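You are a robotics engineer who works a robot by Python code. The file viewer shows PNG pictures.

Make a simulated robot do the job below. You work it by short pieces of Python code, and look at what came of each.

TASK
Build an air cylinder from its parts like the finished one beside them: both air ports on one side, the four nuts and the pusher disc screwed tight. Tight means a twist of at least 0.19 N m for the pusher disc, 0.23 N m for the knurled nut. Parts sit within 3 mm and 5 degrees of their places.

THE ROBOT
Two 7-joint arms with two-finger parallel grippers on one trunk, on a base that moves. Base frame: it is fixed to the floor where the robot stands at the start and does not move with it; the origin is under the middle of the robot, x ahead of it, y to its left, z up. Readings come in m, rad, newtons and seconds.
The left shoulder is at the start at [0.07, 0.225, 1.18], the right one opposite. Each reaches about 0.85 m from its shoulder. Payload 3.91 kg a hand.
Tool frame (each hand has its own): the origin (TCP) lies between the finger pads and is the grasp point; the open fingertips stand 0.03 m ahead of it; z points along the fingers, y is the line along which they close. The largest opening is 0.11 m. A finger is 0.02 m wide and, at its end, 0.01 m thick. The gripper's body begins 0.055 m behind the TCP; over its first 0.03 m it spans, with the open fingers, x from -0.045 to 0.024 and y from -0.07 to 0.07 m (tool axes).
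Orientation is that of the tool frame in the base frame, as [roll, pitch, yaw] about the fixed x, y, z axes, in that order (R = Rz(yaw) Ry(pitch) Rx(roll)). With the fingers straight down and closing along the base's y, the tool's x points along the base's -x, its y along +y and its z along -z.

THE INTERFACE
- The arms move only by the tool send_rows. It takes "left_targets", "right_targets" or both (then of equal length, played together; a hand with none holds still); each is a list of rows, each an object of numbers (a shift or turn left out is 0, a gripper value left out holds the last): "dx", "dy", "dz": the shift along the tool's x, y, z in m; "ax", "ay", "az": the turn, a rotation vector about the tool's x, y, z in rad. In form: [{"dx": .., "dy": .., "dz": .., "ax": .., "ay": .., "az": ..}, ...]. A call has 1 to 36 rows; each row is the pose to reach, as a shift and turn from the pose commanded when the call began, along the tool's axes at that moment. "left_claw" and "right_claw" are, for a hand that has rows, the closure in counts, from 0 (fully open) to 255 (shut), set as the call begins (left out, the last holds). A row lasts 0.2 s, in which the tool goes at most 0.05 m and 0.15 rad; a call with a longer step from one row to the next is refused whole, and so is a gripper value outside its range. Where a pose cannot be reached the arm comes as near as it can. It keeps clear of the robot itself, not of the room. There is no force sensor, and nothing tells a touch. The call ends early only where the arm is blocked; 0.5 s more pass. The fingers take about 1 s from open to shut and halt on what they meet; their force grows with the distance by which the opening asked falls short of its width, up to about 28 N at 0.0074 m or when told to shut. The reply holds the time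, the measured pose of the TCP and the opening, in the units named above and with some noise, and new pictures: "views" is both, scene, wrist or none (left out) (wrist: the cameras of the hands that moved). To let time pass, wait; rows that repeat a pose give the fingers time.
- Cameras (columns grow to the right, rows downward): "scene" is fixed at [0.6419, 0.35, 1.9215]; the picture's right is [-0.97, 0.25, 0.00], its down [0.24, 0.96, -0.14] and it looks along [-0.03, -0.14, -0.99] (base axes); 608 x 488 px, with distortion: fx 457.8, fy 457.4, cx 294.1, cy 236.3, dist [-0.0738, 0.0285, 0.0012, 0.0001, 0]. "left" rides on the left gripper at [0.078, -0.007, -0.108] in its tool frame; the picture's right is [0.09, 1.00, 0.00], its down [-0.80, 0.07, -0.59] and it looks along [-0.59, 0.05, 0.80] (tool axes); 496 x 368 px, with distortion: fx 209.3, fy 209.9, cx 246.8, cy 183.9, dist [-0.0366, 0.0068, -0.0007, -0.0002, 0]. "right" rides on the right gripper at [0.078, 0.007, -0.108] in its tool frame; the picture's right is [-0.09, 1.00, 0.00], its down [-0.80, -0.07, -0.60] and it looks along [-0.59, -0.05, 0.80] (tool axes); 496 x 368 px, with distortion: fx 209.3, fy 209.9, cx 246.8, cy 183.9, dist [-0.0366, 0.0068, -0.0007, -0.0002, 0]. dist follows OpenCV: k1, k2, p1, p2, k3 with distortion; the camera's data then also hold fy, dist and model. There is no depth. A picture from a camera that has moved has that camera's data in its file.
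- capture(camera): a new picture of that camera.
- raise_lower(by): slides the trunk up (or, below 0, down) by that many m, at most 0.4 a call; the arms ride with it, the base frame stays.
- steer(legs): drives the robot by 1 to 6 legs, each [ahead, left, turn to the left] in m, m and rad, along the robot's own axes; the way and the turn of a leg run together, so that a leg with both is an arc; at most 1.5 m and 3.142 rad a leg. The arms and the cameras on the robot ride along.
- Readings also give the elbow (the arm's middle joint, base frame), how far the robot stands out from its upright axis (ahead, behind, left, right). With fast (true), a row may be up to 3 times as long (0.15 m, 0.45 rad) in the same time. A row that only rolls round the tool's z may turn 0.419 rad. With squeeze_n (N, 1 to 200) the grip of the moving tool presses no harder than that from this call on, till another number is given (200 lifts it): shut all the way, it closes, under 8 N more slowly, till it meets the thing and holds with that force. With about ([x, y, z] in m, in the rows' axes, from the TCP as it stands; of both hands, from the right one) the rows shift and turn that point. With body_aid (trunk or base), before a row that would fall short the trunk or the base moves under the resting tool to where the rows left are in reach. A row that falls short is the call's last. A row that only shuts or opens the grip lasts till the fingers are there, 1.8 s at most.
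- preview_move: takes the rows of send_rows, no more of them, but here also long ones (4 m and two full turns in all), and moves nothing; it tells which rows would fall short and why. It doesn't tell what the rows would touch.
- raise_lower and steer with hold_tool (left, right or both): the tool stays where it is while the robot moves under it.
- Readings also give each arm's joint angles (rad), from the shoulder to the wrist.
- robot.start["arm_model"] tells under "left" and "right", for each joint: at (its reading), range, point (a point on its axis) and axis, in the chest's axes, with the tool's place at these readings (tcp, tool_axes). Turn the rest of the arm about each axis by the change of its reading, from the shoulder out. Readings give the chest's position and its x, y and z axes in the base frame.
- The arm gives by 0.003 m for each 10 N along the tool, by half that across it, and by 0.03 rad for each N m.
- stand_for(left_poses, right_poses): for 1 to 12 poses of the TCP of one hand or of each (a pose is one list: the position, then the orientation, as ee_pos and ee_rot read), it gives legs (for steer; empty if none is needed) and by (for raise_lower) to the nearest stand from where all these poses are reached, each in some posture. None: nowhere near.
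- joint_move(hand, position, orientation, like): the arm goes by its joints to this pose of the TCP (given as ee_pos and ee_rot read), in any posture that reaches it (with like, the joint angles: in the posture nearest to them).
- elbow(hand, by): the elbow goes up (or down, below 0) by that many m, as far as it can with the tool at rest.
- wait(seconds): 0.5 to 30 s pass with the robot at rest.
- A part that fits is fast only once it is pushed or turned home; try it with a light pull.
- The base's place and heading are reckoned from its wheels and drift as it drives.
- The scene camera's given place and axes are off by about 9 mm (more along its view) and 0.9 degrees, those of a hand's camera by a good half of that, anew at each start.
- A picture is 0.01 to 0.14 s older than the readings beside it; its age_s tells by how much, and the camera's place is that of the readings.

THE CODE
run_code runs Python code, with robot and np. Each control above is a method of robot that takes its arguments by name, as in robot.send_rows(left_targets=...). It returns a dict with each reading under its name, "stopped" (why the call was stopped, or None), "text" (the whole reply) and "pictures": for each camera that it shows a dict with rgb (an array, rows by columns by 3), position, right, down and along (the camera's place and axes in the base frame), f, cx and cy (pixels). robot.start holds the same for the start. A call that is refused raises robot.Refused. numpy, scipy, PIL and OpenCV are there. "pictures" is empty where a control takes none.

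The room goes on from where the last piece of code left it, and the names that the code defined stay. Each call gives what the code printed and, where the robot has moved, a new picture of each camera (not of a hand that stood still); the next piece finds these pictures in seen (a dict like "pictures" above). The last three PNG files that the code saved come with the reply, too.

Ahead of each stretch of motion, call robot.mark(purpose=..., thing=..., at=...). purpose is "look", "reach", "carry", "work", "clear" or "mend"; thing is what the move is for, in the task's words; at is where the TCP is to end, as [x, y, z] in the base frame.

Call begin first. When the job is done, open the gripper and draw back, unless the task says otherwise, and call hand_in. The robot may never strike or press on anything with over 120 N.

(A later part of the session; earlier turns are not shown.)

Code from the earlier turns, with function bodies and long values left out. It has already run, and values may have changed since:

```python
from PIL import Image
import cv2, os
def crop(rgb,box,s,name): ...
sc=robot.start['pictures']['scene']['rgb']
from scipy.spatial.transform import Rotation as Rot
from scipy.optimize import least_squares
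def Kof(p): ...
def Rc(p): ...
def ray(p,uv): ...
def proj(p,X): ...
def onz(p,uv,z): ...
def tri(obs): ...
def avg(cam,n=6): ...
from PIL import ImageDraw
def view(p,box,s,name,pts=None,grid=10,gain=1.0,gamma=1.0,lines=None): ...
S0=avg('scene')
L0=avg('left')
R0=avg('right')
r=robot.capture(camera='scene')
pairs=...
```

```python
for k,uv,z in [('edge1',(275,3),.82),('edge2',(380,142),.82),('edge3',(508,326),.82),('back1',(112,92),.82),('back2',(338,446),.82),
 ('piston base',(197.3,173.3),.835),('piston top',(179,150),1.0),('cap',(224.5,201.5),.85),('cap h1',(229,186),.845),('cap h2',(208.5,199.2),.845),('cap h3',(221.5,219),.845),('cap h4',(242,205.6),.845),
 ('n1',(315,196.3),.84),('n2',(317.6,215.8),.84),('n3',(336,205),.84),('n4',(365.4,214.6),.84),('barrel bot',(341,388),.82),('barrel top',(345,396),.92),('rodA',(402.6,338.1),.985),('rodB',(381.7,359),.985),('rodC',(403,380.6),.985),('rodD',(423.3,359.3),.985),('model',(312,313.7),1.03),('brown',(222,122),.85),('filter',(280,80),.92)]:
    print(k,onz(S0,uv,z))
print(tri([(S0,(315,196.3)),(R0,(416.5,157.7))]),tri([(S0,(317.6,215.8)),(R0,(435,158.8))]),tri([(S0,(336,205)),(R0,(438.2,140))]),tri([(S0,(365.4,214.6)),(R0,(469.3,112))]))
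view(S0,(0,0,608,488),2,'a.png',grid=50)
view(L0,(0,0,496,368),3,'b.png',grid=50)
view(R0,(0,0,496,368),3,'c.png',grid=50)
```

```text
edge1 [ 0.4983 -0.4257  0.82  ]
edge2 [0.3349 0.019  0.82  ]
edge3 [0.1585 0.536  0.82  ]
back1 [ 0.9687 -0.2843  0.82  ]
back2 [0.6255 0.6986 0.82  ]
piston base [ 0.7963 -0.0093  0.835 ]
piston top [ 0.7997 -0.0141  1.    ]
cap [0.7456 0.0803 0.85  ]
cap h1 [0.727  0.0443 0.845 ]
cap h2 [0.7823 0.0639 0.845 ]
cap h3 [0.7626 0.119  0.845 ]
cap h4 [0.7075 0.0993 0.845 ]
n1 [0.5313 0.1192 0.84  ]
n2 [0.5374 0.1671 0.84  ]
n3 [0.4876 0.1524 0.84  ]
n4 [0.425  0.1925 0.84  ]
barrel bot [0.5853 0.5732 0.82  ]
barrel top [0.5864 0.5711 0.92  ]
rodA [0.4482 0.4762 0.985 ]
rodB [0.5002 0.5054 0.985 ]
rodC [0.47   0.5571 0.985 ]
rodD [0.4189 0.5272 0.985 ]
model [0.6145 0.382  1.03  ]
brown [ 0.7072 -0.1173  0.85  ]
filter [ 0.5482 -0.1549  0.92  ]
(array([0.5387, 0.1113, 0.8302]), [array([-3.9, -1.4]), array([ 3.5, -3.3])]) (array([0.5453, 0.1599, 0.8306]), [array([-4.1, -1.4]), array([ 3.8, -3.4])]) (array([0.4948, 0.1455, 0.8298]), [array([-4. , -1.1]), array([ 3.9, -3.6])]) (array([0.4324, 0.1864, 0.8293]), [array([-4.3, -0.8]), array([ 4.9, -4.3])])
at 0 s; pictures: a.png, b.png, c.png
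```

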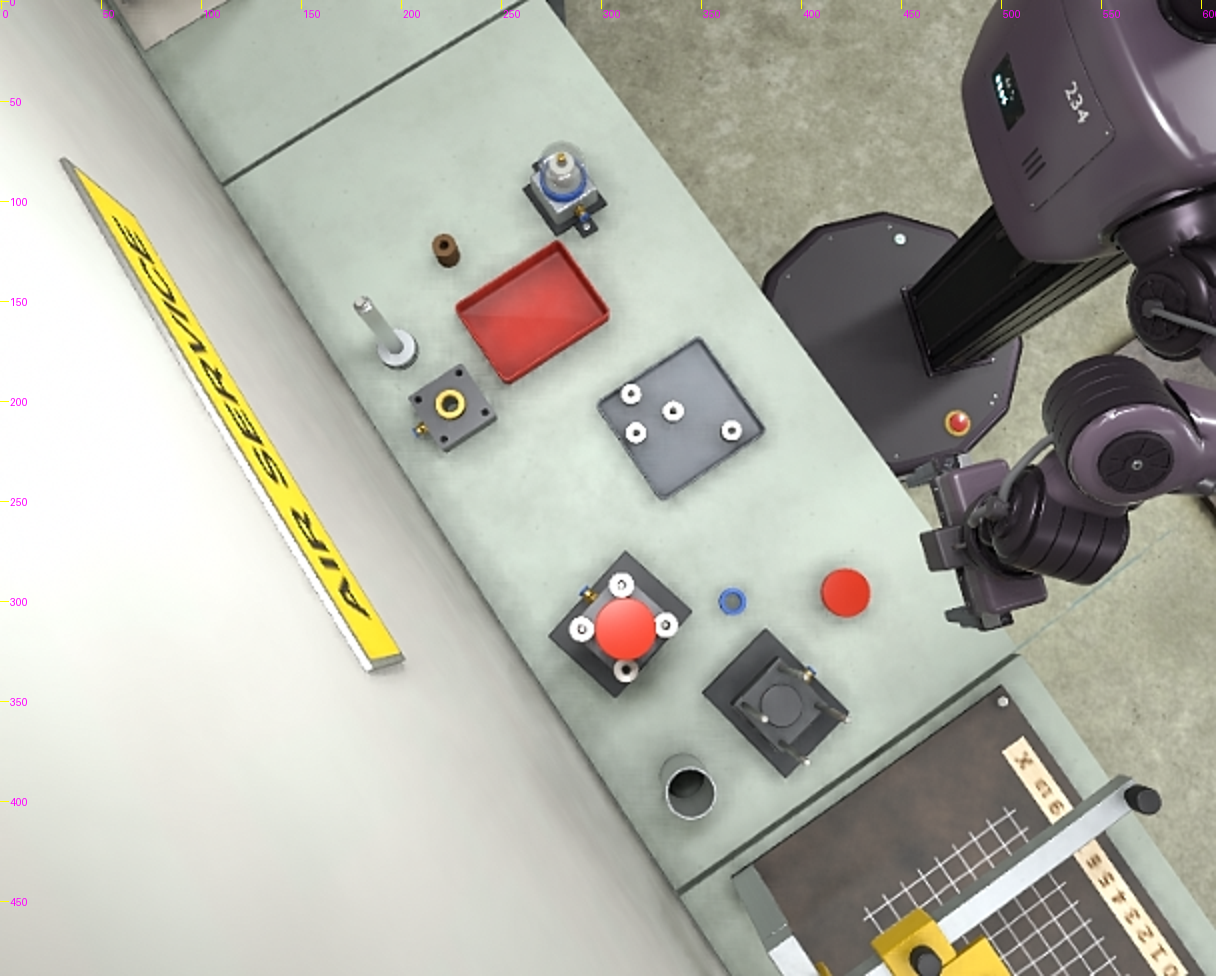

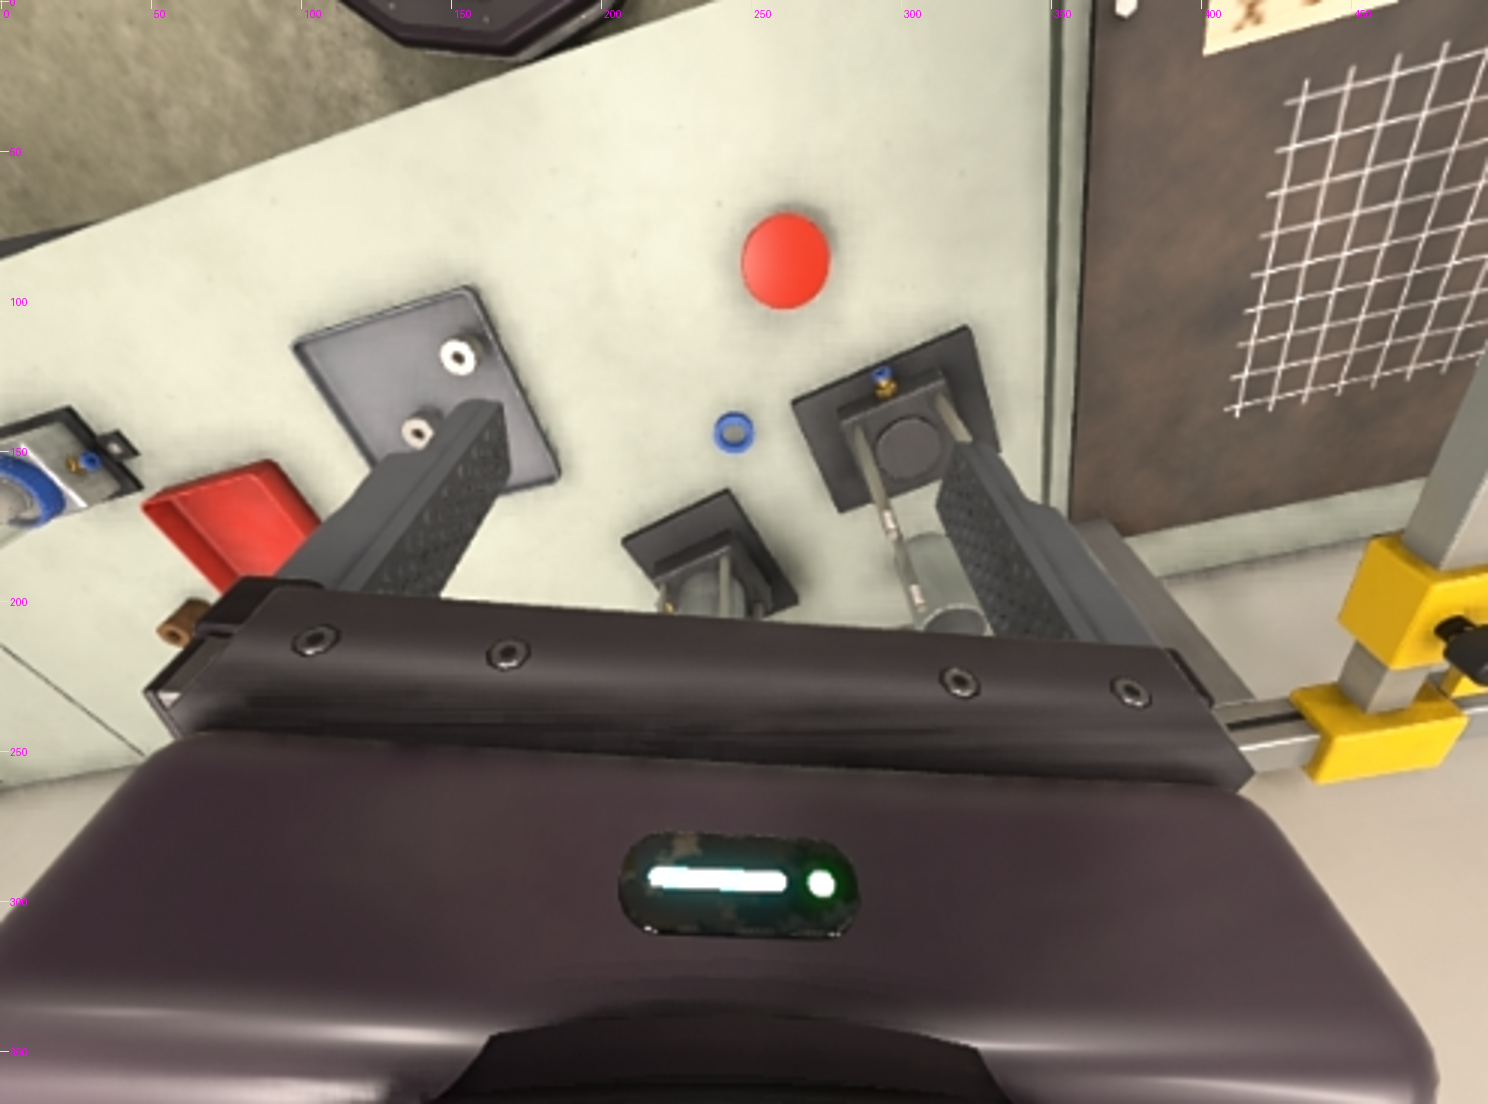

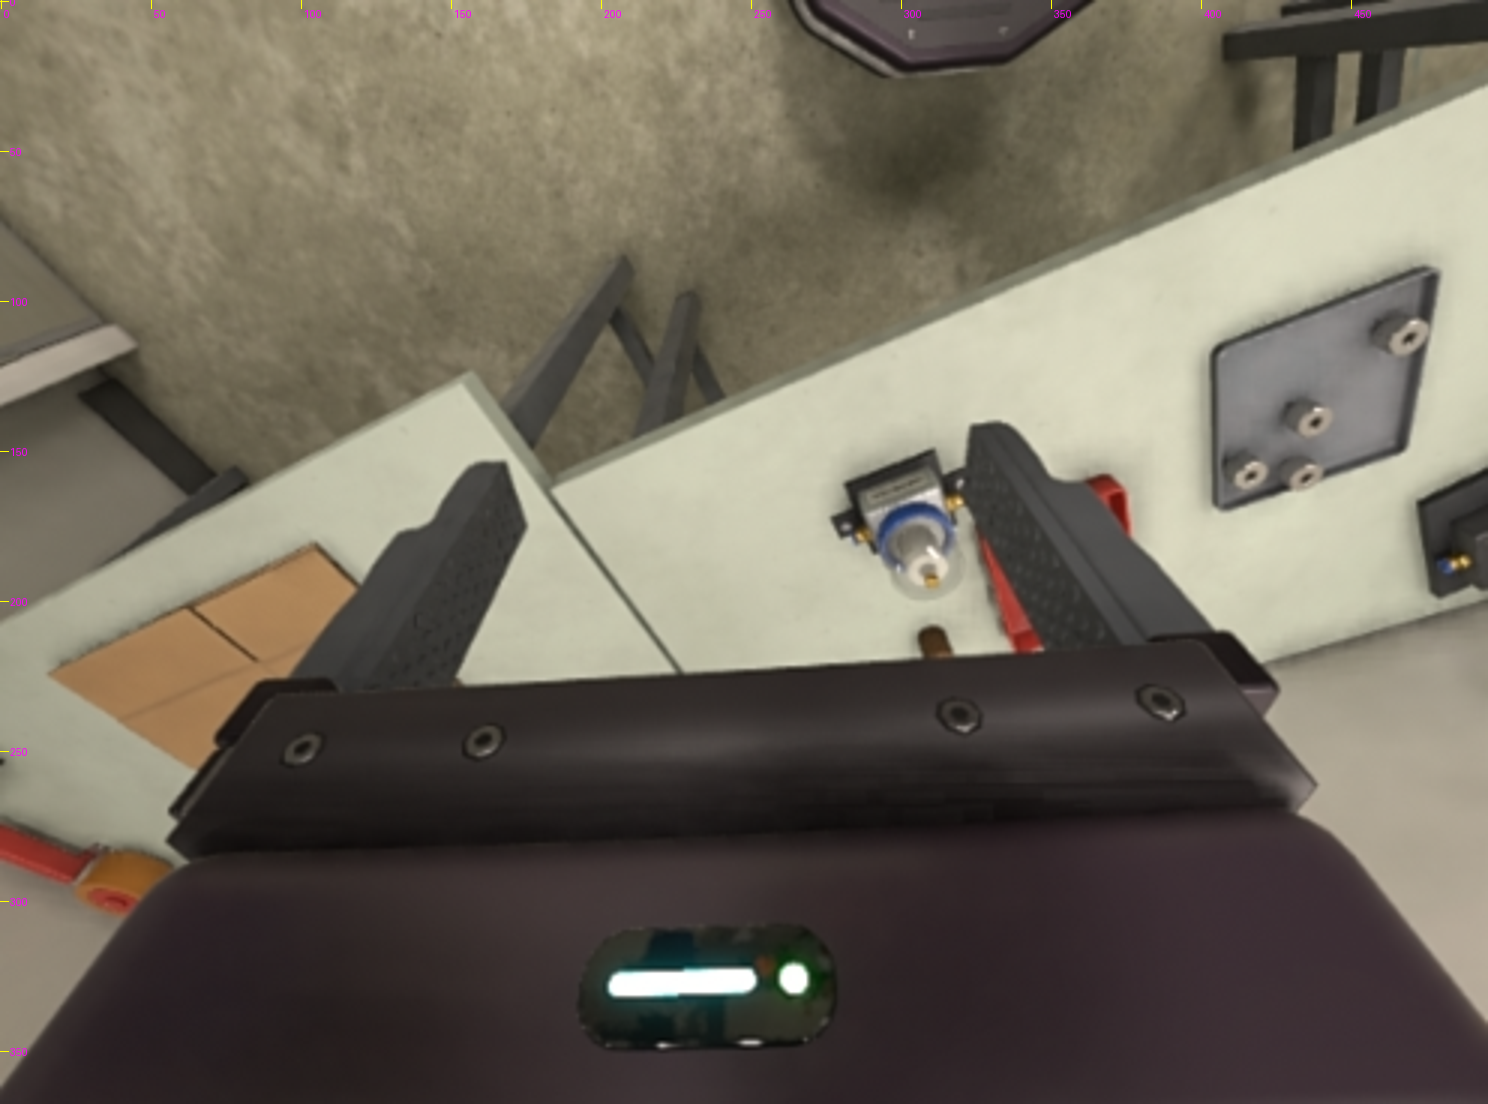

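```python
th=np.radians(19.4); U=np.array([np.cos(th),np.sin(th),0]); V=np.array([-np.sin(th),np.cos(th),0]); Z=np.array([0,0,1.])
uv=lambda p:np.array([p@U,p@V,p[2]])
W=lambda u,v,z:u*U+v*V+z*Z
for k,p,px,z in [('legL',R0,(408,15),0),('legR',R0,(230,98),0),('legR2',R0,(208,87),0),('basefront',R0,(310,24),0.1),('knob',S0,(571,399),1.0),('knob',S0,(571,399),1.2),('knob2',S0,(462,481),1.2),('chestfront',S0,(481,45),1.25),('col',S0,(452,147),.25),('col',S0,(466,187),.25)]:
    print(k,uv(onz(p,px,z)),onz(p,px,z))
X,e=tri([(S0,(462,481)),(L0,(490,218))]);print(uv(X),e)
X,e=tri([(S0,(501,351)),(L0,(375,2))]);print(uv(X),e)
AM=robot.start['arm_model']
def fk(hand,q,full=False):
    m=AM[hand]; R=np.eye(3); t=np.zeros(3); pts=[];axs=[]
    for i in range(7):
        a=np.array(m['axis'][i]);a=a/np.linalg.norm(a);p=np.array(m['point'][i])
        pts.append(R@p+t);axs.append(R@a)
        Ri=Rot.from_rotvec(a*(q[i]-m['at'][i])).as_matrix()
        t=t+R@(p-Ri@p);R=R@Ri
    P=R@np.array(m['tcp'])+t; Rt=R@np.array(m['tool_axes']).T
    return (P,Rt,np.array(pts),np.array(axs)) if full else (P,Rt)
def Rdown(yaw,pitch=0):  # yaw: where -x of the tool points; pitch>0: fingers lean that way
    return Rot.from_euler('z',yaw).as_matrix()@Rot.from_euler('y',-pitch).as_matrix()@np.diag([-1.,1,-1])
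def ik(hand,P,R,stand,q0=None,w=0.01):
    x,y,h,zc=stand; Rb=Rot.from_euler('z',h).as_matrix()
    Pc=Rb.T@(P-np.array([x,y,zc])); Rcx=Rb.T@R
    rg=np.array(AM[hand]['range']); q0=np.array(AM[hand]['at'] if q0 is None else q0)
    def f(q):
        p,r=fk(hand,q); return np.r_[(p-Pc)*10,Rot.from_matrix(r@Rcx.T).as_rotvec()*2,w*(q-q0)[:6]]
    s=least_squares(f,np.clip(q0,rg[:,0]+.031,rg[:,1]-.031),bounds=(rg[:,0]+.03,rg[:,1]-.03))
    return s.x,np.linalg.norm(s.fun[:3])/10,np.linalg.norm(s.fun[3:6])/2
poses={'left':[('barrel',W(.742,.345,.92),th),('asm',W(.605,.333,.96),th+.17),('asm hi',W(.605,.333,1.13),th+.17),('disc',W(.465,.269,.86),th),('ring',W(.577,.206,.85),th),('n1',W(.54,-.064,.855),th),('n4',W(.465,.04,.855),th)],
'right':[('piston',W(.748,-.274,.98),th),('piston hi',W(.748,-.274,1.1),th),('cap',W(.73,-.172,.86),th),('asm',W(.605,.333,1.02),th+.17),('asm hi',W(.605,.333,1.17),th+.17),('asm cap',W(.605,.333,.99),th+.17+np.pi),('n1',W(.54,-.064,.855),th),('n4',W(.465,.04,.855),th)]}
for su,sv,dh,zc in [(.17,.12,0,1.18),(.16,.10,.2,1.18),(.16,.10,.2,1.26)]:
    c=W(su,sv,0); print('stand',su,sv,dh,zc)
    for h in poses:
        for k,P,y in poses[h]:
            q0=np.array(AM[h]['at']); 
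            if k=='asm cap': q0[6]-=3
            q,e,er=ik(h,P,Rdown(y),(c[0],c[1],th+dh,zc),q0); print(' ',h,k,q.round(2),round(e,4),round(er,3))
```

```text
legL [0.4094 0.3854 0.    ] [0.2582 0.4995 0.    ]
legR [ 0.4053 -0.579   0.    ] [ 0.5746 -0.4115  0.    ]
legR2 [ 0.3    -0.6652  0.    ] [ 0.5039 -0.5278  0.    ]
basefront [ 0.2461 -0.0862  0.1   ] [0.2607 0.0004 0.1   ]
knob [0.3711 0.5859 1.    ] [0.1554 0.6759 1.    ]
knob [0.4472 0.4841 1.2   ] [0.261  0.6052 1.2   ]
knob2 [0.6606 0.4847 1.2   ] [0.4621 0.6766 1.2   ]
chestfront [ 0.2445 -0.0556  1.25  ] [0.2491 0.0288 1.25  ]
col [-0.1059 -0.0336  0.25  ] [-0.0888 -0.0669  0.25  ]
col [-0.0561  0.1227  0.25  ] [-0.0937  0.0971  0.25  ]
[0.6537 0.5438 1.0666] [array([-4.8, -2.8]), array([ 9.4, -1. ])]
[0.3835 0.479  0.8252] [array([-4. , -2.3]), array([ 6.9, -4.7])]
stand 0.17 0.12 0 1.18
  left barrel [-1.12  2.54  0.87  1.5  -1.07  0.38  2.45] 0.0139 0.084
  left asm [-0.7   2.53  0.59  2.04 -0.93  0.44  2.97] 0.0 0.0
  left asm hi [-0.43  2.54  0.78  1.89 -1.32  0.82  2.76] 0.0 0.0
  left disc [-1.12  2.36  0.81  2.39 -0.98 -0.05  2.97] 0.0119 0.1
  left ring [-1.12  2.54  0.85  2.1  -0.84  0.08  2.97] 0.0333 0.164
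  left n1 [-1.12  2.54  0.94  2.25 -0.46  0.01  2.97] 0.182 0.636
  left n4 [-1.12  2.54  0.87  2.36 -0.53 -0.04  2.97] 0.1067 0.516
  right piston [-0.97  2.54  0.53  1.19 -1.12  0.69  2.05] 0.0 0.0
  right piston hi [-0.82  2.54  0.65  1.1  -1.44  0.71  1.84] 0.0063 0.056
  right cap [-1.12  2.54  0.6   1.48 -0.85  0.41  2.43] 0.009 0.049
  right asm [-1.12  2.54  1.31  2.1  -0.69  0.21  2.97] 0.1581 0.687
  right asm hi [-1.09  2.54  1.59  1.99 -0.88  0.38  2.97] 0.1457 0.748
  right asm cap [-1.12  2.54  1.26  2.12 -0.66  0.17 -0.08] 0.1649 0.673
  right n1 [-0.99  2.54  0.64  2.18 -0.85  0.09  2.96] 0.0 0.0
  right n4 [-1.12  2.54  0.8   2.33 -0.79 -0.    2.97] 0.0281 0.235
stand 0.16 0.1 0.2 1.18
  left barrel [-1.12  2.54  0.92  1.6  -0.87  0.3   2.41] 0.0571 0.301
  left asm [-1.12  2.54  1.13  1.8  -1.27  0.31  2.71] 0.0064 0.041
  left asm hi [-0.77  2.54  1.17  1.74 -1.44  0.63  2.62] 0.0125 0.111
  left disc [-1.12  2.54  0.88  2.29 -0.94  0.02  2.93] 0.0155 0.082
  left ring [-1.12  2.54  0.88  2.09 -0.73  0.08  2.79] 0.0671 0.297
  left n1 [-1.12  2.54  1.01  2.31 -0.45  0.01  2.97] 0.2202 0.661
  left n4 [-1.12  2.54  0.95  2.38 -0.56 -0.01  2.97] 0.1348 0.515
  right piston [-0.67  2.39  0.14  1.43 -0.94  0.7   2.22] 0.0 0.0
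  right piston hi [-0.52  2.54  0.1   1.31 -1.16  0.94  2.04] 0.0 0.0
  right cap [-0.95  2.46  0.29  1.59 -0.71  0.45  2.57] 0.0 0.0
  right asm [-1.12  2.54  1.3   1.98 -0.82  0.25  2.97] 0.1212 0.597
  right asm hi [-1.1   2.54  1.61  1.87 -1.07  0.41  2.97] 0.1149 0.648
  right asm cap [-1.12  2.54  1.24  2.02 -0.76  0.21  0.  ] 0.1251 0.579
  right n1 [-0.99  2.23  0.64  2.28 -1.01 -0.02  2.97] 0.0 0.0
  right n4 [-1.12  2.28  0.73  2.41 -0.83 -0.1   2.97] 0.0304 0.26
stand 0.16 0.1 0.2 1.26
  left barrel [-1.12  2.54  0.72  1.66 -0.62  0.23  2.46] 0.0837 0.34
  left asm [-1.12  2.54  0.88  1.86 -0.96  0.22  2.75] 0.0188 0.103
  left asm hi [-0.99  2.54  1.23  1.76 -1.44  0.46  2.66] 0.0059 0.051
  left disc [-1.12  2.54  0.58  2.26 -0.61 -0.11  2.77] 0.0472 0.179
  left ring [-1.12  2.54  0.67  2.11 -0.51 -0.    2.71] 0.1069 0.344
  left n1 [-1.12  2.54  0.87  2.31 -0.38 -0.04  2.93] 0.2618 0.634
  left n4 [-1.12  2.54  0.78  2.38 -0.44 -0.09  2.92] 0.1778 0.504
  right piston [-0.86  2.35  0.19  1.42 -0.81  0.59  2.28] 0.0 0.0
  right piston hi [-0.6   2.43  0.13  1.41 -1.01  0.77  2.17] 0.0 0.0
  right cap [-1.12  2.54  0.19  1.53 -0.45  0.39  2.68] 0.0072 0.025
  right asm [-1.12  2.54  1.11  2.03 -0.66  0.16  2.97] 0.1387 0.589
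  right asm hi [-1.12  2.54  1.46  1.93 -0.95  0.33  2.97] 0.1146 0.612
  right asm cap [-1.12  2.54  1.06  2.06 -0.62  0.12 -0.04] 0.1486 0.572
  right n1 [-1.12  2.47  0.4   2.15 -0.64 -0.11  2.97] 0.0015 0.011
  right n4 [-1.12  2.54  0.41  2.33 -0.43 -0.22  2.97] 0.0377 0.252
at 0 s; pictures: none, as the robot has not moved
```

```python
import time
def rodr(a,t):
    K=np.array([[0,-a[2],a[1]],[a[2],0,-a[0]],[-a[1],a[0],0]]);return np.eye(3)+np.sin(t)*K+(1-np.cos(t))*K@K
_M={h:dict(ax=[np.array(a)/np.linalg.norm(a) for a in AM[h]['axis']],pt=[np.array(p) for p in AM[h]['point']],at=np.array(AM[h]['at']),tcp=np.array(AM[h]['tcp']),R=np.array(AM[h]['tool_axes']).T,rg=np.array(AM[h]['range'])) for h in AM}
def fk(hand,q,full=False):
    m=_M[hand]; R=np.eye(3); t=np.zeros(3); pts=[];axs=[]
    for i in range(7):
        a=m['ax'][i];p=m['pt'][i]
        pts.append(R@p+t);axs.append(R@a)
        Ri=rodr(a,q[i]-m['at'][i]); t=t+R@(p-Ri@p);R=R@Ri
    P=R@m['tcp']+t; Rt=R@m['R']
    return (P,Rt,np.array(pts),np.array(axs)) if full else (P,Rt)
def rv(R): return cv2.Rodrigues(R)[0].ravel()
def ikc(hand,Pc,Rx,q,it=60,center=0.15):
    rg=_M[hand]['rg']; q=np.array(q,float); mid=rg.mean(1); hw=(rg[:,1]-rg[:,0])/2
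    for i in range(it):
        p,r,pts,ax=fk(hand,q,True)
        e=np.r_[Pc-p,0.3*rv(Rx@r.T)]
        J=np.r_[np.cross(ax,p-pts).T,0.3*ax.T]
        Ji=J.T@np.linalg.inv(J@J.T+1e-4*np.eye(6))
        mg=np.minimum(q-rg[:,0],rg[:,1]-q); g=-np.sign(q-mid)*np.exp(-mg/0.3); g[6]=0
        dq=Ji@e+(center if i<it-8 else 0)*(np.eye(7)-Ji@J)@g*3
        dq*=min(1,0.4/max(1e-9,abs(dq).max())); q=q+dq
        q[6]=(q[6]+np.pi)%(2*np.pi)-np.pi
        q[:6]=np.clip(q[:6],rg[:6,0],rg[:6,1])
    p,r,pts,ax=fk(hand,q,True)
    return q,np.linalg.norm(Pc-p)+0.3*np.linalg.norm(rv(Rx@r.T)),np.minimum(q-rg[:,0],rg[:,1]-q)[:6].min(),pts[3]
rng=np.random.default_rng(0)
def ikall(hand,P,R,stand,n=10):
    x,y,h,zc=stand; Rb=Rot.from_euler('z',h).as_matrix()
    Pc=Rb.T@(P-np.array([x,y,zc])); Rx=Rb.T@R; rg=_M[hand]['rg']; out=[]
    for i in range(n):
        q0=_M[hand]['at'] if i==0 else rng.uniform(rg[:,0],rg[:,1])
        q,e,mg,el=ikc(hand,Pc,Rx,q0)
        if e<2e-3 and not any(abs(q-o[0])[:6].max()<.4 for o in out): out.append((q,mg,el))
    return sorted(out,key=lambda o:-o[1])
t=time.time()
for su,sv,dh,zc in [(.15,.12,0,1.18)]:
    c=W(su,sv,0); print('stand',su,sv,dh,zc)
    for h in poses:
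        for k,P,y in poses[h]:
            o=ikall(h,P,Rdown(y),(c[0],c[1],th+dh,zc)); print(' ',h,k)
            for q,mg,el in o[:3]: print('      ',q.round(2),round(mg,2),el.round(2))
print(time.time()-t)
print(robot.stand_for(left_poses=[list(P)+list(Rot.from_matrix(Rdown(y)).as_euler('xyz')) for k,P,y in poses['left'][:5]],right_poses=[list(P)+list(Rot.from_matrix(Rdown(y)).as_euler('xyz')) for k,P,y in poses['right']])['text'])
```

```text
stand 0.15 0.12 0 1.18
  left barrel
       [ 1.9   0.45 -2.21  1.22 -1.21  0.45  2.33] 0.26 [0.33 0.34 0.08]
       [ 1.99 -0.39  2.39  1.27  1.06  0.55 -2.43] 0.01 [0.33 0.12 0.1 ]
  left asm
       [-0.81  2.49  0.72  1.95 -1.05  0.42  2.9 ] 0.07 [0.26 0.4  0.16]
  left asm hi
       [ 2.63  0.59 -2.32  1.8  -1.36  0.8   2.7 ] 0.1 [0.2  0.38 0.22]
  left disc
       [ 1.86  0.72 -2.12  2.32 -1.16 -0.07  3.1 ] 0.19 [0.3  0.41 0.06]
       [-1.05  2.57  0.77  2.34 -0.92 -0.   -3.13] 0.0 [0.3  0.38 0.12]
  left ring
       [ 1.82  0.41 -2.1   1.85 -1.1   0.11  2.97] 0.37 [0.34 0.33 0.06]
  left n1
       [ 0.43 -0.4  -0.93  1.35  0.34 -1.94  0.66] 0.0 [ 0.19  0.09 -0.24]
  left n4
       [ 1.84 -0.12 -1.99  1.83 -1.06  0.15 -2.78] 0.28 [0.35 0.17 0.07]
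  right piston
       [ 2.03  0.01  2.32  1.06  1.12  0.75 -2.64] 0.25 [ 0.34 -0.24  0.12]
       [ 1.99  0.61 -2.33  0.95 -1.36  0.57  1.85] 0.11 [ 0.31 -0.38  0.09]
  right piston hi
  right cap
       [ 1.75  0.61 -2.13  1.2  -1.19  0.3   2.18] 0.27 [ 0.32 -0.38  0.04]
       [ 1.84 -0.29  2.3   1.25  1.01  0.44 -2.56] 0.11 [ 0.35 -0.15  0.07]
       [ 0.55  0.09  0.07  1.39  0.11 -1.95 -0.2 ] 0.06 [ 0.24 -0.25 -0.24]
  right asm
  right asm hi
  right asm cap
  right n1
       [ 1.84  0.79 -2.11  2.08 -1.18 -0.    2.81] 0.29 [ 0.29 -0.43  0.05]
       [-1.04  2.53  0.68  2.11 -0.89  0.11  2.91] 0.04 [ 0.29 -0.39  0.12]
  right n4
       [ 1.87  0.42 -2.1   2.23 -1.09 -0.02 -2.98] 0.29 [ 0.34 -0.33  0.07]
4.974552631378174
legs: [[0.075, 0.225, 0.0], [0.0, 0.0, 0.524]]
by: 0.1
at 0 s; pictures: scene
```

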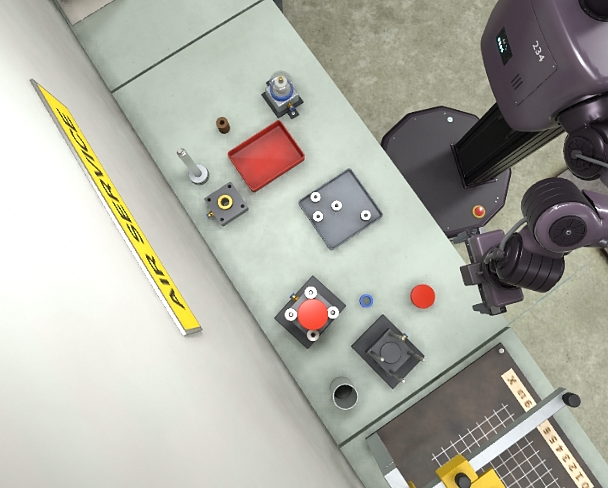

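```python
def brod(a,t):
    K=np.array([[0,-a[2],a[1]],[a[2],0,-a[0]],[-a[1],a[0],0]]);return np.eye(3)+np.sin(t)[:,None,None]*K+(1-np.cos(t))[:,None,None]*(K@K)
def bfk(hand,q):
    m=_M[hand];N=len(q);R=np.tile(np.eye(3),(N,1,1));t=np.zeros((N,3));pts=[];axs=[]
    for i in range(7):
        a=m['ax'][i];p=m['pt'][i];pts.append(R@p+t);axs.append(R@a)
        Ri=brod(a,q[:,i]-m['at'][i]);t=t+np.einsum('nij,nj->ni',R,p-Ri@p);R=R@Ri
    return R@m['tcp']+t,R@m['R'],np.stack(pts,1),np.stack(axs,1)
def bik(hand,Pc,q,it=50,zdir=None):
    # position + tool z direction only (joint 7 free)
    rg=_M[hand]['rg'][:6];q=q.copy();mid=rg.mean(1)
    zd=np.array([0,0,-1.]) if zdir is None else zdir
    for i in range(it):
        p,r,pts,ax=bfk(hand,q);z=r[:,:,2]
        e=np.concatenate([Pc-p,.3*(zd-z)],1)
        J=np.concatenate([np.cross(ax,p[:,None]-pts),.3*np.cross(ax,z[:,None])],2).transpose(0,2,1)[:,:,:6]
        Ji=J.transpose(0,2,1)@np.linalg.inv(J@J.transpose(0,2,1)+1e-4*np.eye(6))
        mg=np.minimum(q[:,:6]-rg[:,0],rg[:,1]-q[:,:6]);g=-np.sign(q[:,:6]-mid)*np.exp(-mg/.2)
        dq=np.einsum('nij,nj->ni',Ji,e)+(.4 if i<it-8 else 0)*np.einsum('nij,nj->ni',np.eye(6)-Ji@J,g)
        dq*=np.minimum(1,.3/np.maximum(1e-9,abs(dq).max(1)))[:,None];q[:,:6]=np.clip(q[:,:6]+dq,rg[:,0],rg[:,1])
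    p,r,pts,ax=bfk(hand,q);er=np.linalg.norm(Pc-p,axis=1)+.3*np.linalg.norm(zd-r[:,:,2],axis=1)
    mg=np.minimum(q[:,:6]-rg[:,0],rg[:,1]-q[:,:6]).min(1)
    return q,np.where(er<.002,mg,-er*5)
fam={'A':[-.3,2.3,.4,1.9,-1.1,.6,2.3],'B':[1.9,.45,-2.2,1.6,-1.1,.3,2.3],'C':[.4,.2,-.2,1.4,.1,-1.5,0],'D':[2.0,0,2.3,1.3,1.05,.6,-2.5],'E':[.6,.8,-.9,1.5,-.6,-1.2,1]}
stands=np.array([(su,sv,dh,zc) for su in(.08,.12,.16) for sv in(.05,.1,.15,.2) for dh in(-.15,0,.15,.3,.45) for zc in(1.12,1.18,1.26,1.34,1.42)])
def tochest(P,st):
    c=st[:,0:1]*U+st[:,1:2]*V+st[:,3:4]*Z;d=P-c;h=th+st[:,2]
    return np.stack([np.cos(h)*d[:,0]+np.sin(h)*d[:,1],-np.sin(h)*d[:,0]+np.cos(h)*d[:,1],d[:,2]],1)
tg={'barrel':W(.742,.345,.92),'asm':W(.605,.333,.98),'asmL':W(.62,.375,1.0),'asmhi':W(.605,.333,1.16),'disc':W(.465,.269,.86),'ring':W(.577,.206,.85),'n1':W(.54,-.064,.855),'n4':W(.465,.04,.855),'piston':W(.748,-.274,.98),'cap':W(.73,-.172,.86)}
res={};t=time.time()
for h in('left','right'):
    for f in fam:
        for k,P in tg.items():
            if h=='left' and k in('piston','cap'):continue
            if h=='right' and k in('barrel',):continue
            res[h,f,k]=bik(h,tochest(P,stands),np.tile(fam[f],(len(stands),1)).astype(float),40)
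print(time.time()-t)
for h,ks in[('left',['barrel','asm','asmhi','disc','ring']),('left',['barrel','asm','asmhi','disc','ring','n1','n4']),('right',['piston','cap','asm','asmL','asmhi','n1','n4'])]:
    for f in fam:
        m=np.min([res[h,f,k][1] for k in ks],0);idx=np.argsort(-m)[:3]
        print(h,len(ks),f,[(stands[i].round(2).tolist(),round(m[i],2)) for i in idx])
```

```text
15.281004428863525
left 5 A [([0.12, 0.05, -0.15, 1.18], np.float64(0.03)), ([0.16, 0.1, -0.15, 1.18], np.float64(0.01)), ([0.16, 0.05, -0.15, 1.18], np.float64(0.01))]
left 5 B [([0.16, 0.2, 0.0, 1.42], np.float64(0.35)), ([0.16, 0.15, 0.15, 1.34], np.float64(0.34)), ([0.16, 0.2, 0.15, 1.34], np.float64(0.34))]
left 5 C [([0.08, 0.2, 0.15, 1.42], np.float64(-0.27)), ([0.08, 0.05, 0.15, 1.42], np.float64(-0.3)), ([0.12, 0.2, 0.3, 1.42], np.float64(-0.3))]
left 5 D [([0.08, 0.05, -0.15, 1.34], np.float64(-0.15)), ([0.12, 0.05, -0.15, 1.42], np.float64(-0.15)), ([0.08, 0.05, -0.15, 1.26], np.float64(-0.25))]
left 5 E [([0.08, 0.1, -0.15, 1.42], np.float64(0.19)), ([0.12, 0.1, -0.15, 1.42], np.float64(0.17)), ([0.16, 0.05, 0.0, 1.42], np.float64(0.17))]
left 7 A [([0.16, 0.05, -0.15, 1.12], np.float64(-1.16)), ([0.12, 0.05, -0.15, 1.12], np.float64(-1.2)), ([0.08, 0.05, -0.15, 1.12], np.float64(-1.26))]
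left 7 B [([0.16, 0.05, 0.0, 1.42], np.float64(0.17)), ([0.12, 0.05, 0.0, 1.34], np.float64(0.16)), ([0.16, 0.1, -0.15, 1.42], np.float64(0.15))]
left 7 C [([0.08, 0.05, 0.0, 1.42], np.float64(-0.43)), ([0.12, 0.05, 0.15, 1.42], np.float64(-0.46)), ([0.16, 0.05, 0.3, 1.42], np.float64(-0.48))]
left 7 D [([0.08, 0.05, -0.15, 1.42], np.float64(-2.03)), ([0.08, 0.05, -0.15, 1.34], np.float64(-2.14)), ([0.08, 0.05, -0.15, 1.26], np.float64(-2.18))]
left 7 E [([0.12, 0.1, -0.15, 1.42], np.float64(0.17)), ([0.16, 0.05, 0.0, 1.42], np.float64(0.17)), ([0.08, 0.05, -0.15, 1.42], np.float64(0.16))]
right 7 A [([0.16, 0.2, 0.45, 1.18], np.float64(-0.64)), ([0.12, 0.2, 0.45, 1.18], np.float64(-0.71)), ([0.16, 0.2, 0.45, 1.26], np.float64(-0.79))]
right 7 B [([0.16, 0.2, 0.45, 1.42], np.float64(0.39)), ([0.16, 0.15, 0.45, 1.42], np.float64(0.38)), ([0.12, 0.2, 0.45, 1.42], np.float64(0.37))]
right 7 C [([0.12, 0.05, 0.45, 1.42], np.float64(0.0)), ([0.12, 0.1, 0.3, 1.42], np.float64(-0.04)), ([0.08, 0.05, 0.45, 1.42], np.float64(-0.06))]
right 7 D [([0.08, 0.2, 0.45, 1.18], np.float64(-0.77)), ([0.08, 0.2, 0.45, 1.34], np.float64(-0.79)), ([0.08, 0.2, 0.45, 1.26], np.float64(-0.8))]
right 7 E [([0.12, 0.05, 0.45, 1.42], np.float64(0.01)), ([0.12, 0.1, 0.3, 1.42], np.float64(-0.04)), ([0.08, 0.1, 0.45, 1.42], np.float64(-0.05))]
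at 0 s; pictures: none, as the robot has not moved
```

```python
stands=np.array([(su,sv,dh,zc) for su in(.12,.14,.16) for sv in(.1,.13,.16,.19) for dh in(0,.1,.2,.3,.4) for zc in(1.30,1.34,1.38,1.42)])
res={}
KL=['barrel','asm','asmL','asmhi','disc','ring'];KR=['piston','pistonhi','cap','asm','asmL','asmhi','n1','n4']
tg['pistonhi']=W(.73,-.25,1.15)
for h,ks in(('left',KL),('right',KR)):
    for k in ks: res[h,k]=bik(h,tochest(tg[k],stands),np.tile(fam['B'],(len(stands),1)).astype(float),40)
M=np.array([r[1] for r in res.values()]);m=M.min(0)
print(list(res))
for i in np.argsort(-m)[:14]: print(stands[i],M[:,i].round(2))
print(uv(onz(R0,(427,3),0)),uv(onz(R0,(408,10),0)),uv(onz(R0,(408,20),0)))
```

```text
[('left', 'barrel'), ('left', 'asm'), ('left', 'asmL'), ('left', 'asmhi'), ('left', 'disc'), ('left', 'ring'), ('right', 'piston'), ('right', 'pistonhi'), ('right', 'cap'), ('right', 'asm'), ('right', 'asmL'), ('right', 'asmhi'), ('right', 'n1'), ('right', 'n4')]
[0.16 0.16 0.2  1.38] [0.21 0.4  0.39 0.38 0.44 0.38 0.36 0.04 0.56 0.23 0.06 0.26 0.62 0.54]
[0.16 0.19 0.1  1.34] [0.37 0.39 0.37 0.36 0.41 0.39 0.3  0.04 0.48 0.2  0.04 0.22 0.51 0.46]
[0.16 0.19 0.2  1.38] [0.13 0.41 0.4  0.4  0.42 0.3  0.36 0.03 0.56 0.33 0.18 0.35 0.65 0.56]
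[0.16 0.19 0.1  1.38] [0.39 0.4  0.39 0.37 0.44 0.41 0.36 0.1  0.53 0.19 0.02 0.22 0.6  0.54]
[0.14 0.16 0.2  1.34] [0.08 0.39 0.38 0.37 0.42 0.37 0.29 0.01 0.48 0.23 0.05 0.24 0.52 0.46]
[0.14 0.19 0.1  1.34] [0.37 0.39 0.37 0.36 0.42 0.39 0.3  0.05 0.47 0.19 0.   0.2  0.51 0.46]
[0.14 0.19 0.2  1.34] [0.   0.4  0.38 0.39 0.41 0.28 0.29 0.   0.49 0.33 0.18 0.34 0.54 0.48]
[0.14 0.19 0.1  1.3 ] [0.34 0.38 0.36 0.34 0.41 0.39 0.24 0.   0.42 0.2  0.02 0.19 0.43 0.4 ]
[0.16 0.19 0.1  1.3 ] [ 0.35  0.39  0.36  0.35  0.4   0.39  0.23 -0.01  0.42  0.21  0.05  0.22  0.43  0.38]
[0.16 0.16 0.2  1.34] [ 0.31  0.4   0.38  0.37  0.41  0.38  0.28 -0.02  0.49  0.24  0.08  0.26  0.53  0.46]
[0.16 0.19 0.1  1.42] [ 0.29  0.42  0.41  0.38  0.48  0.39  0.43  0.16  0.52  0.18 -0.04  0.22  0.68  0.63]
[0.14 0.16 0.2  1.3 ] [ 0.24  0.39  0.36  0.36  0.41  0.38  0.22 -0.04  0.42  0.24  0.06  0.23  0.43  0.39]
[0.16 0.19 0.2  1.34] [ 0.24  0.4   0.39  0.4   0.4   0.31  0.28 -0.04  0.5   0.34  0.2   0.35  0.56  0.43]
[0.14 0.19 0.2  1.3 ] [ 0.17  0.4   0.38  0.38  0.4   0.29  0.22 -0.06  0.42  0.34  0.19  0.33  0.44  0.36]
[0.3968 0.4699 0.    ] [0.3888 0.3856 0.    ] [0.4305 0.3852 0.    ]
at 0 s; pictures: none, as the robot has not moved
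```

```python
c=W(.155,.175,0); hd=th+.18
w=hd-0.002; A_=np.array([[np.sin(w)/w,-(1-np.cos(w))/w],[(1-np.cos(w))/w,np.sin(w)/w]])
al=np.linalg.solve(A_,c[:2]-[0.0022,0.0004]); print(c,al,w)
robot.mark(purpose='reach',thing='barrel',at=[0.586,0.572,0.95])
r=robot.raise_lower(by=0.15); print(r['text'])
r=robot.steer(legs=[[float(al[0]),float(al[1]),float(w)]]); print(r['text'])
```

```text
[0.0881 0.2165 0.    ] [0.1398 0.1891] 0.5165938748868999
time_s: 2.4
left_ee_pos: [0.3478, 0.3759, 1.3011]
left_ee_rot: [-3.14, -0.001, 3.141]
left_opening: 0.11
left_joint angles: [0.178, 2.372, 0.152, 2.037, -1.464, 0.859, 2.075]
left_elbow: [0.0512, 0.4327, 1.5434]
right_ee_pos: [0.3451, -0.2957, 1.3126]
right_ee_rot: [-3.139, -0.002, 3.141]
right_opening: 0.1102
right_joint angles: [0.148, 2.484, 0.339, 2.152, -1.3, 0.998, 2.396]
right_elbow: [0.0526, -0.4042, 1.5696]
trunk travel left (down, up): [-0.825, 0.115]
robot x, y, heading: [0.0022, 0.0004, 0.002]
stands out: [0.398, 0.265, 0.511, 0.48]
chest position: [0.0035, 0.0006, 1.3274]
chest axes: [[1.0, 0.0, -0.0025], [0.0, 1.0, -0.0004], [0.0025, 0.0004, 1.0]]
time_s: 4.8
left_ee_pos: [0.2071, 0.7157, 1.3005]
left_ee_rot: [-3.138, -0.002, -2.635]
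left_opening: 0.11
left_joint angles: [0.18, 2.372, 0.152, 2.037, -1.466, 0.86, 2.073]
left_elbow: [-0.0797, 0.6194, 1.5472]
right_ee_pos: [0.5302, 0.1269, 1.3139]
right_ee_rot: [-3.138, -0.001, -2.636]
right_opening: 0.1102
right_joint angles: [0.15, 2.484, 0.337, 2.152, -1.3, 0.998, 2.395]
right_elbow: [0.3286, -0.1117, 1.5702]
trunk travel left (down, up): [-0.823, 0.117]
robot x, y, heading: [0.0892, 0.2183, 0.508]
stands out: [0.398, 0.265, 0.513, 0.478]
chest position: [0.0913, 0.2209, 1.3266]
chest axes: [[0.8748, 0.4845, -0.003], [-0.4845, 0.8748, -0.0016], [0.0019, 0.0028, 1.0]]
at 5 s; pictures: scene, right, left
```

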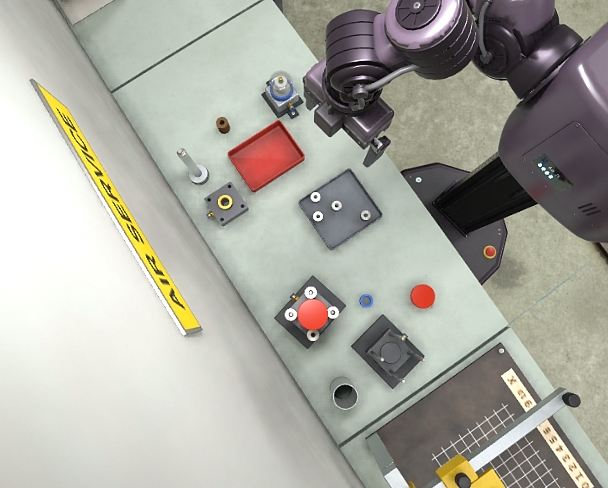

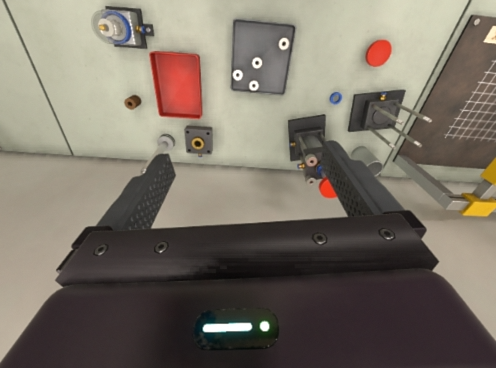

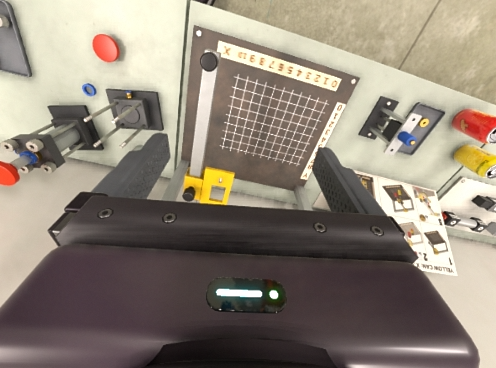

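```python
S1=avg('scene'); L1=avg('left',10); R1=avg('right',10)
view(L1,(0,70,170,200),7,'a.png',gamma=.75)
view(R1,(275,75,445,210),7,'b.png',gamma=.75)
view(R1,(140,40,300,180),7,'c.png',gamma=.9)
```

```text
at 5 s; pictures: a.png, b.png, c.png
```

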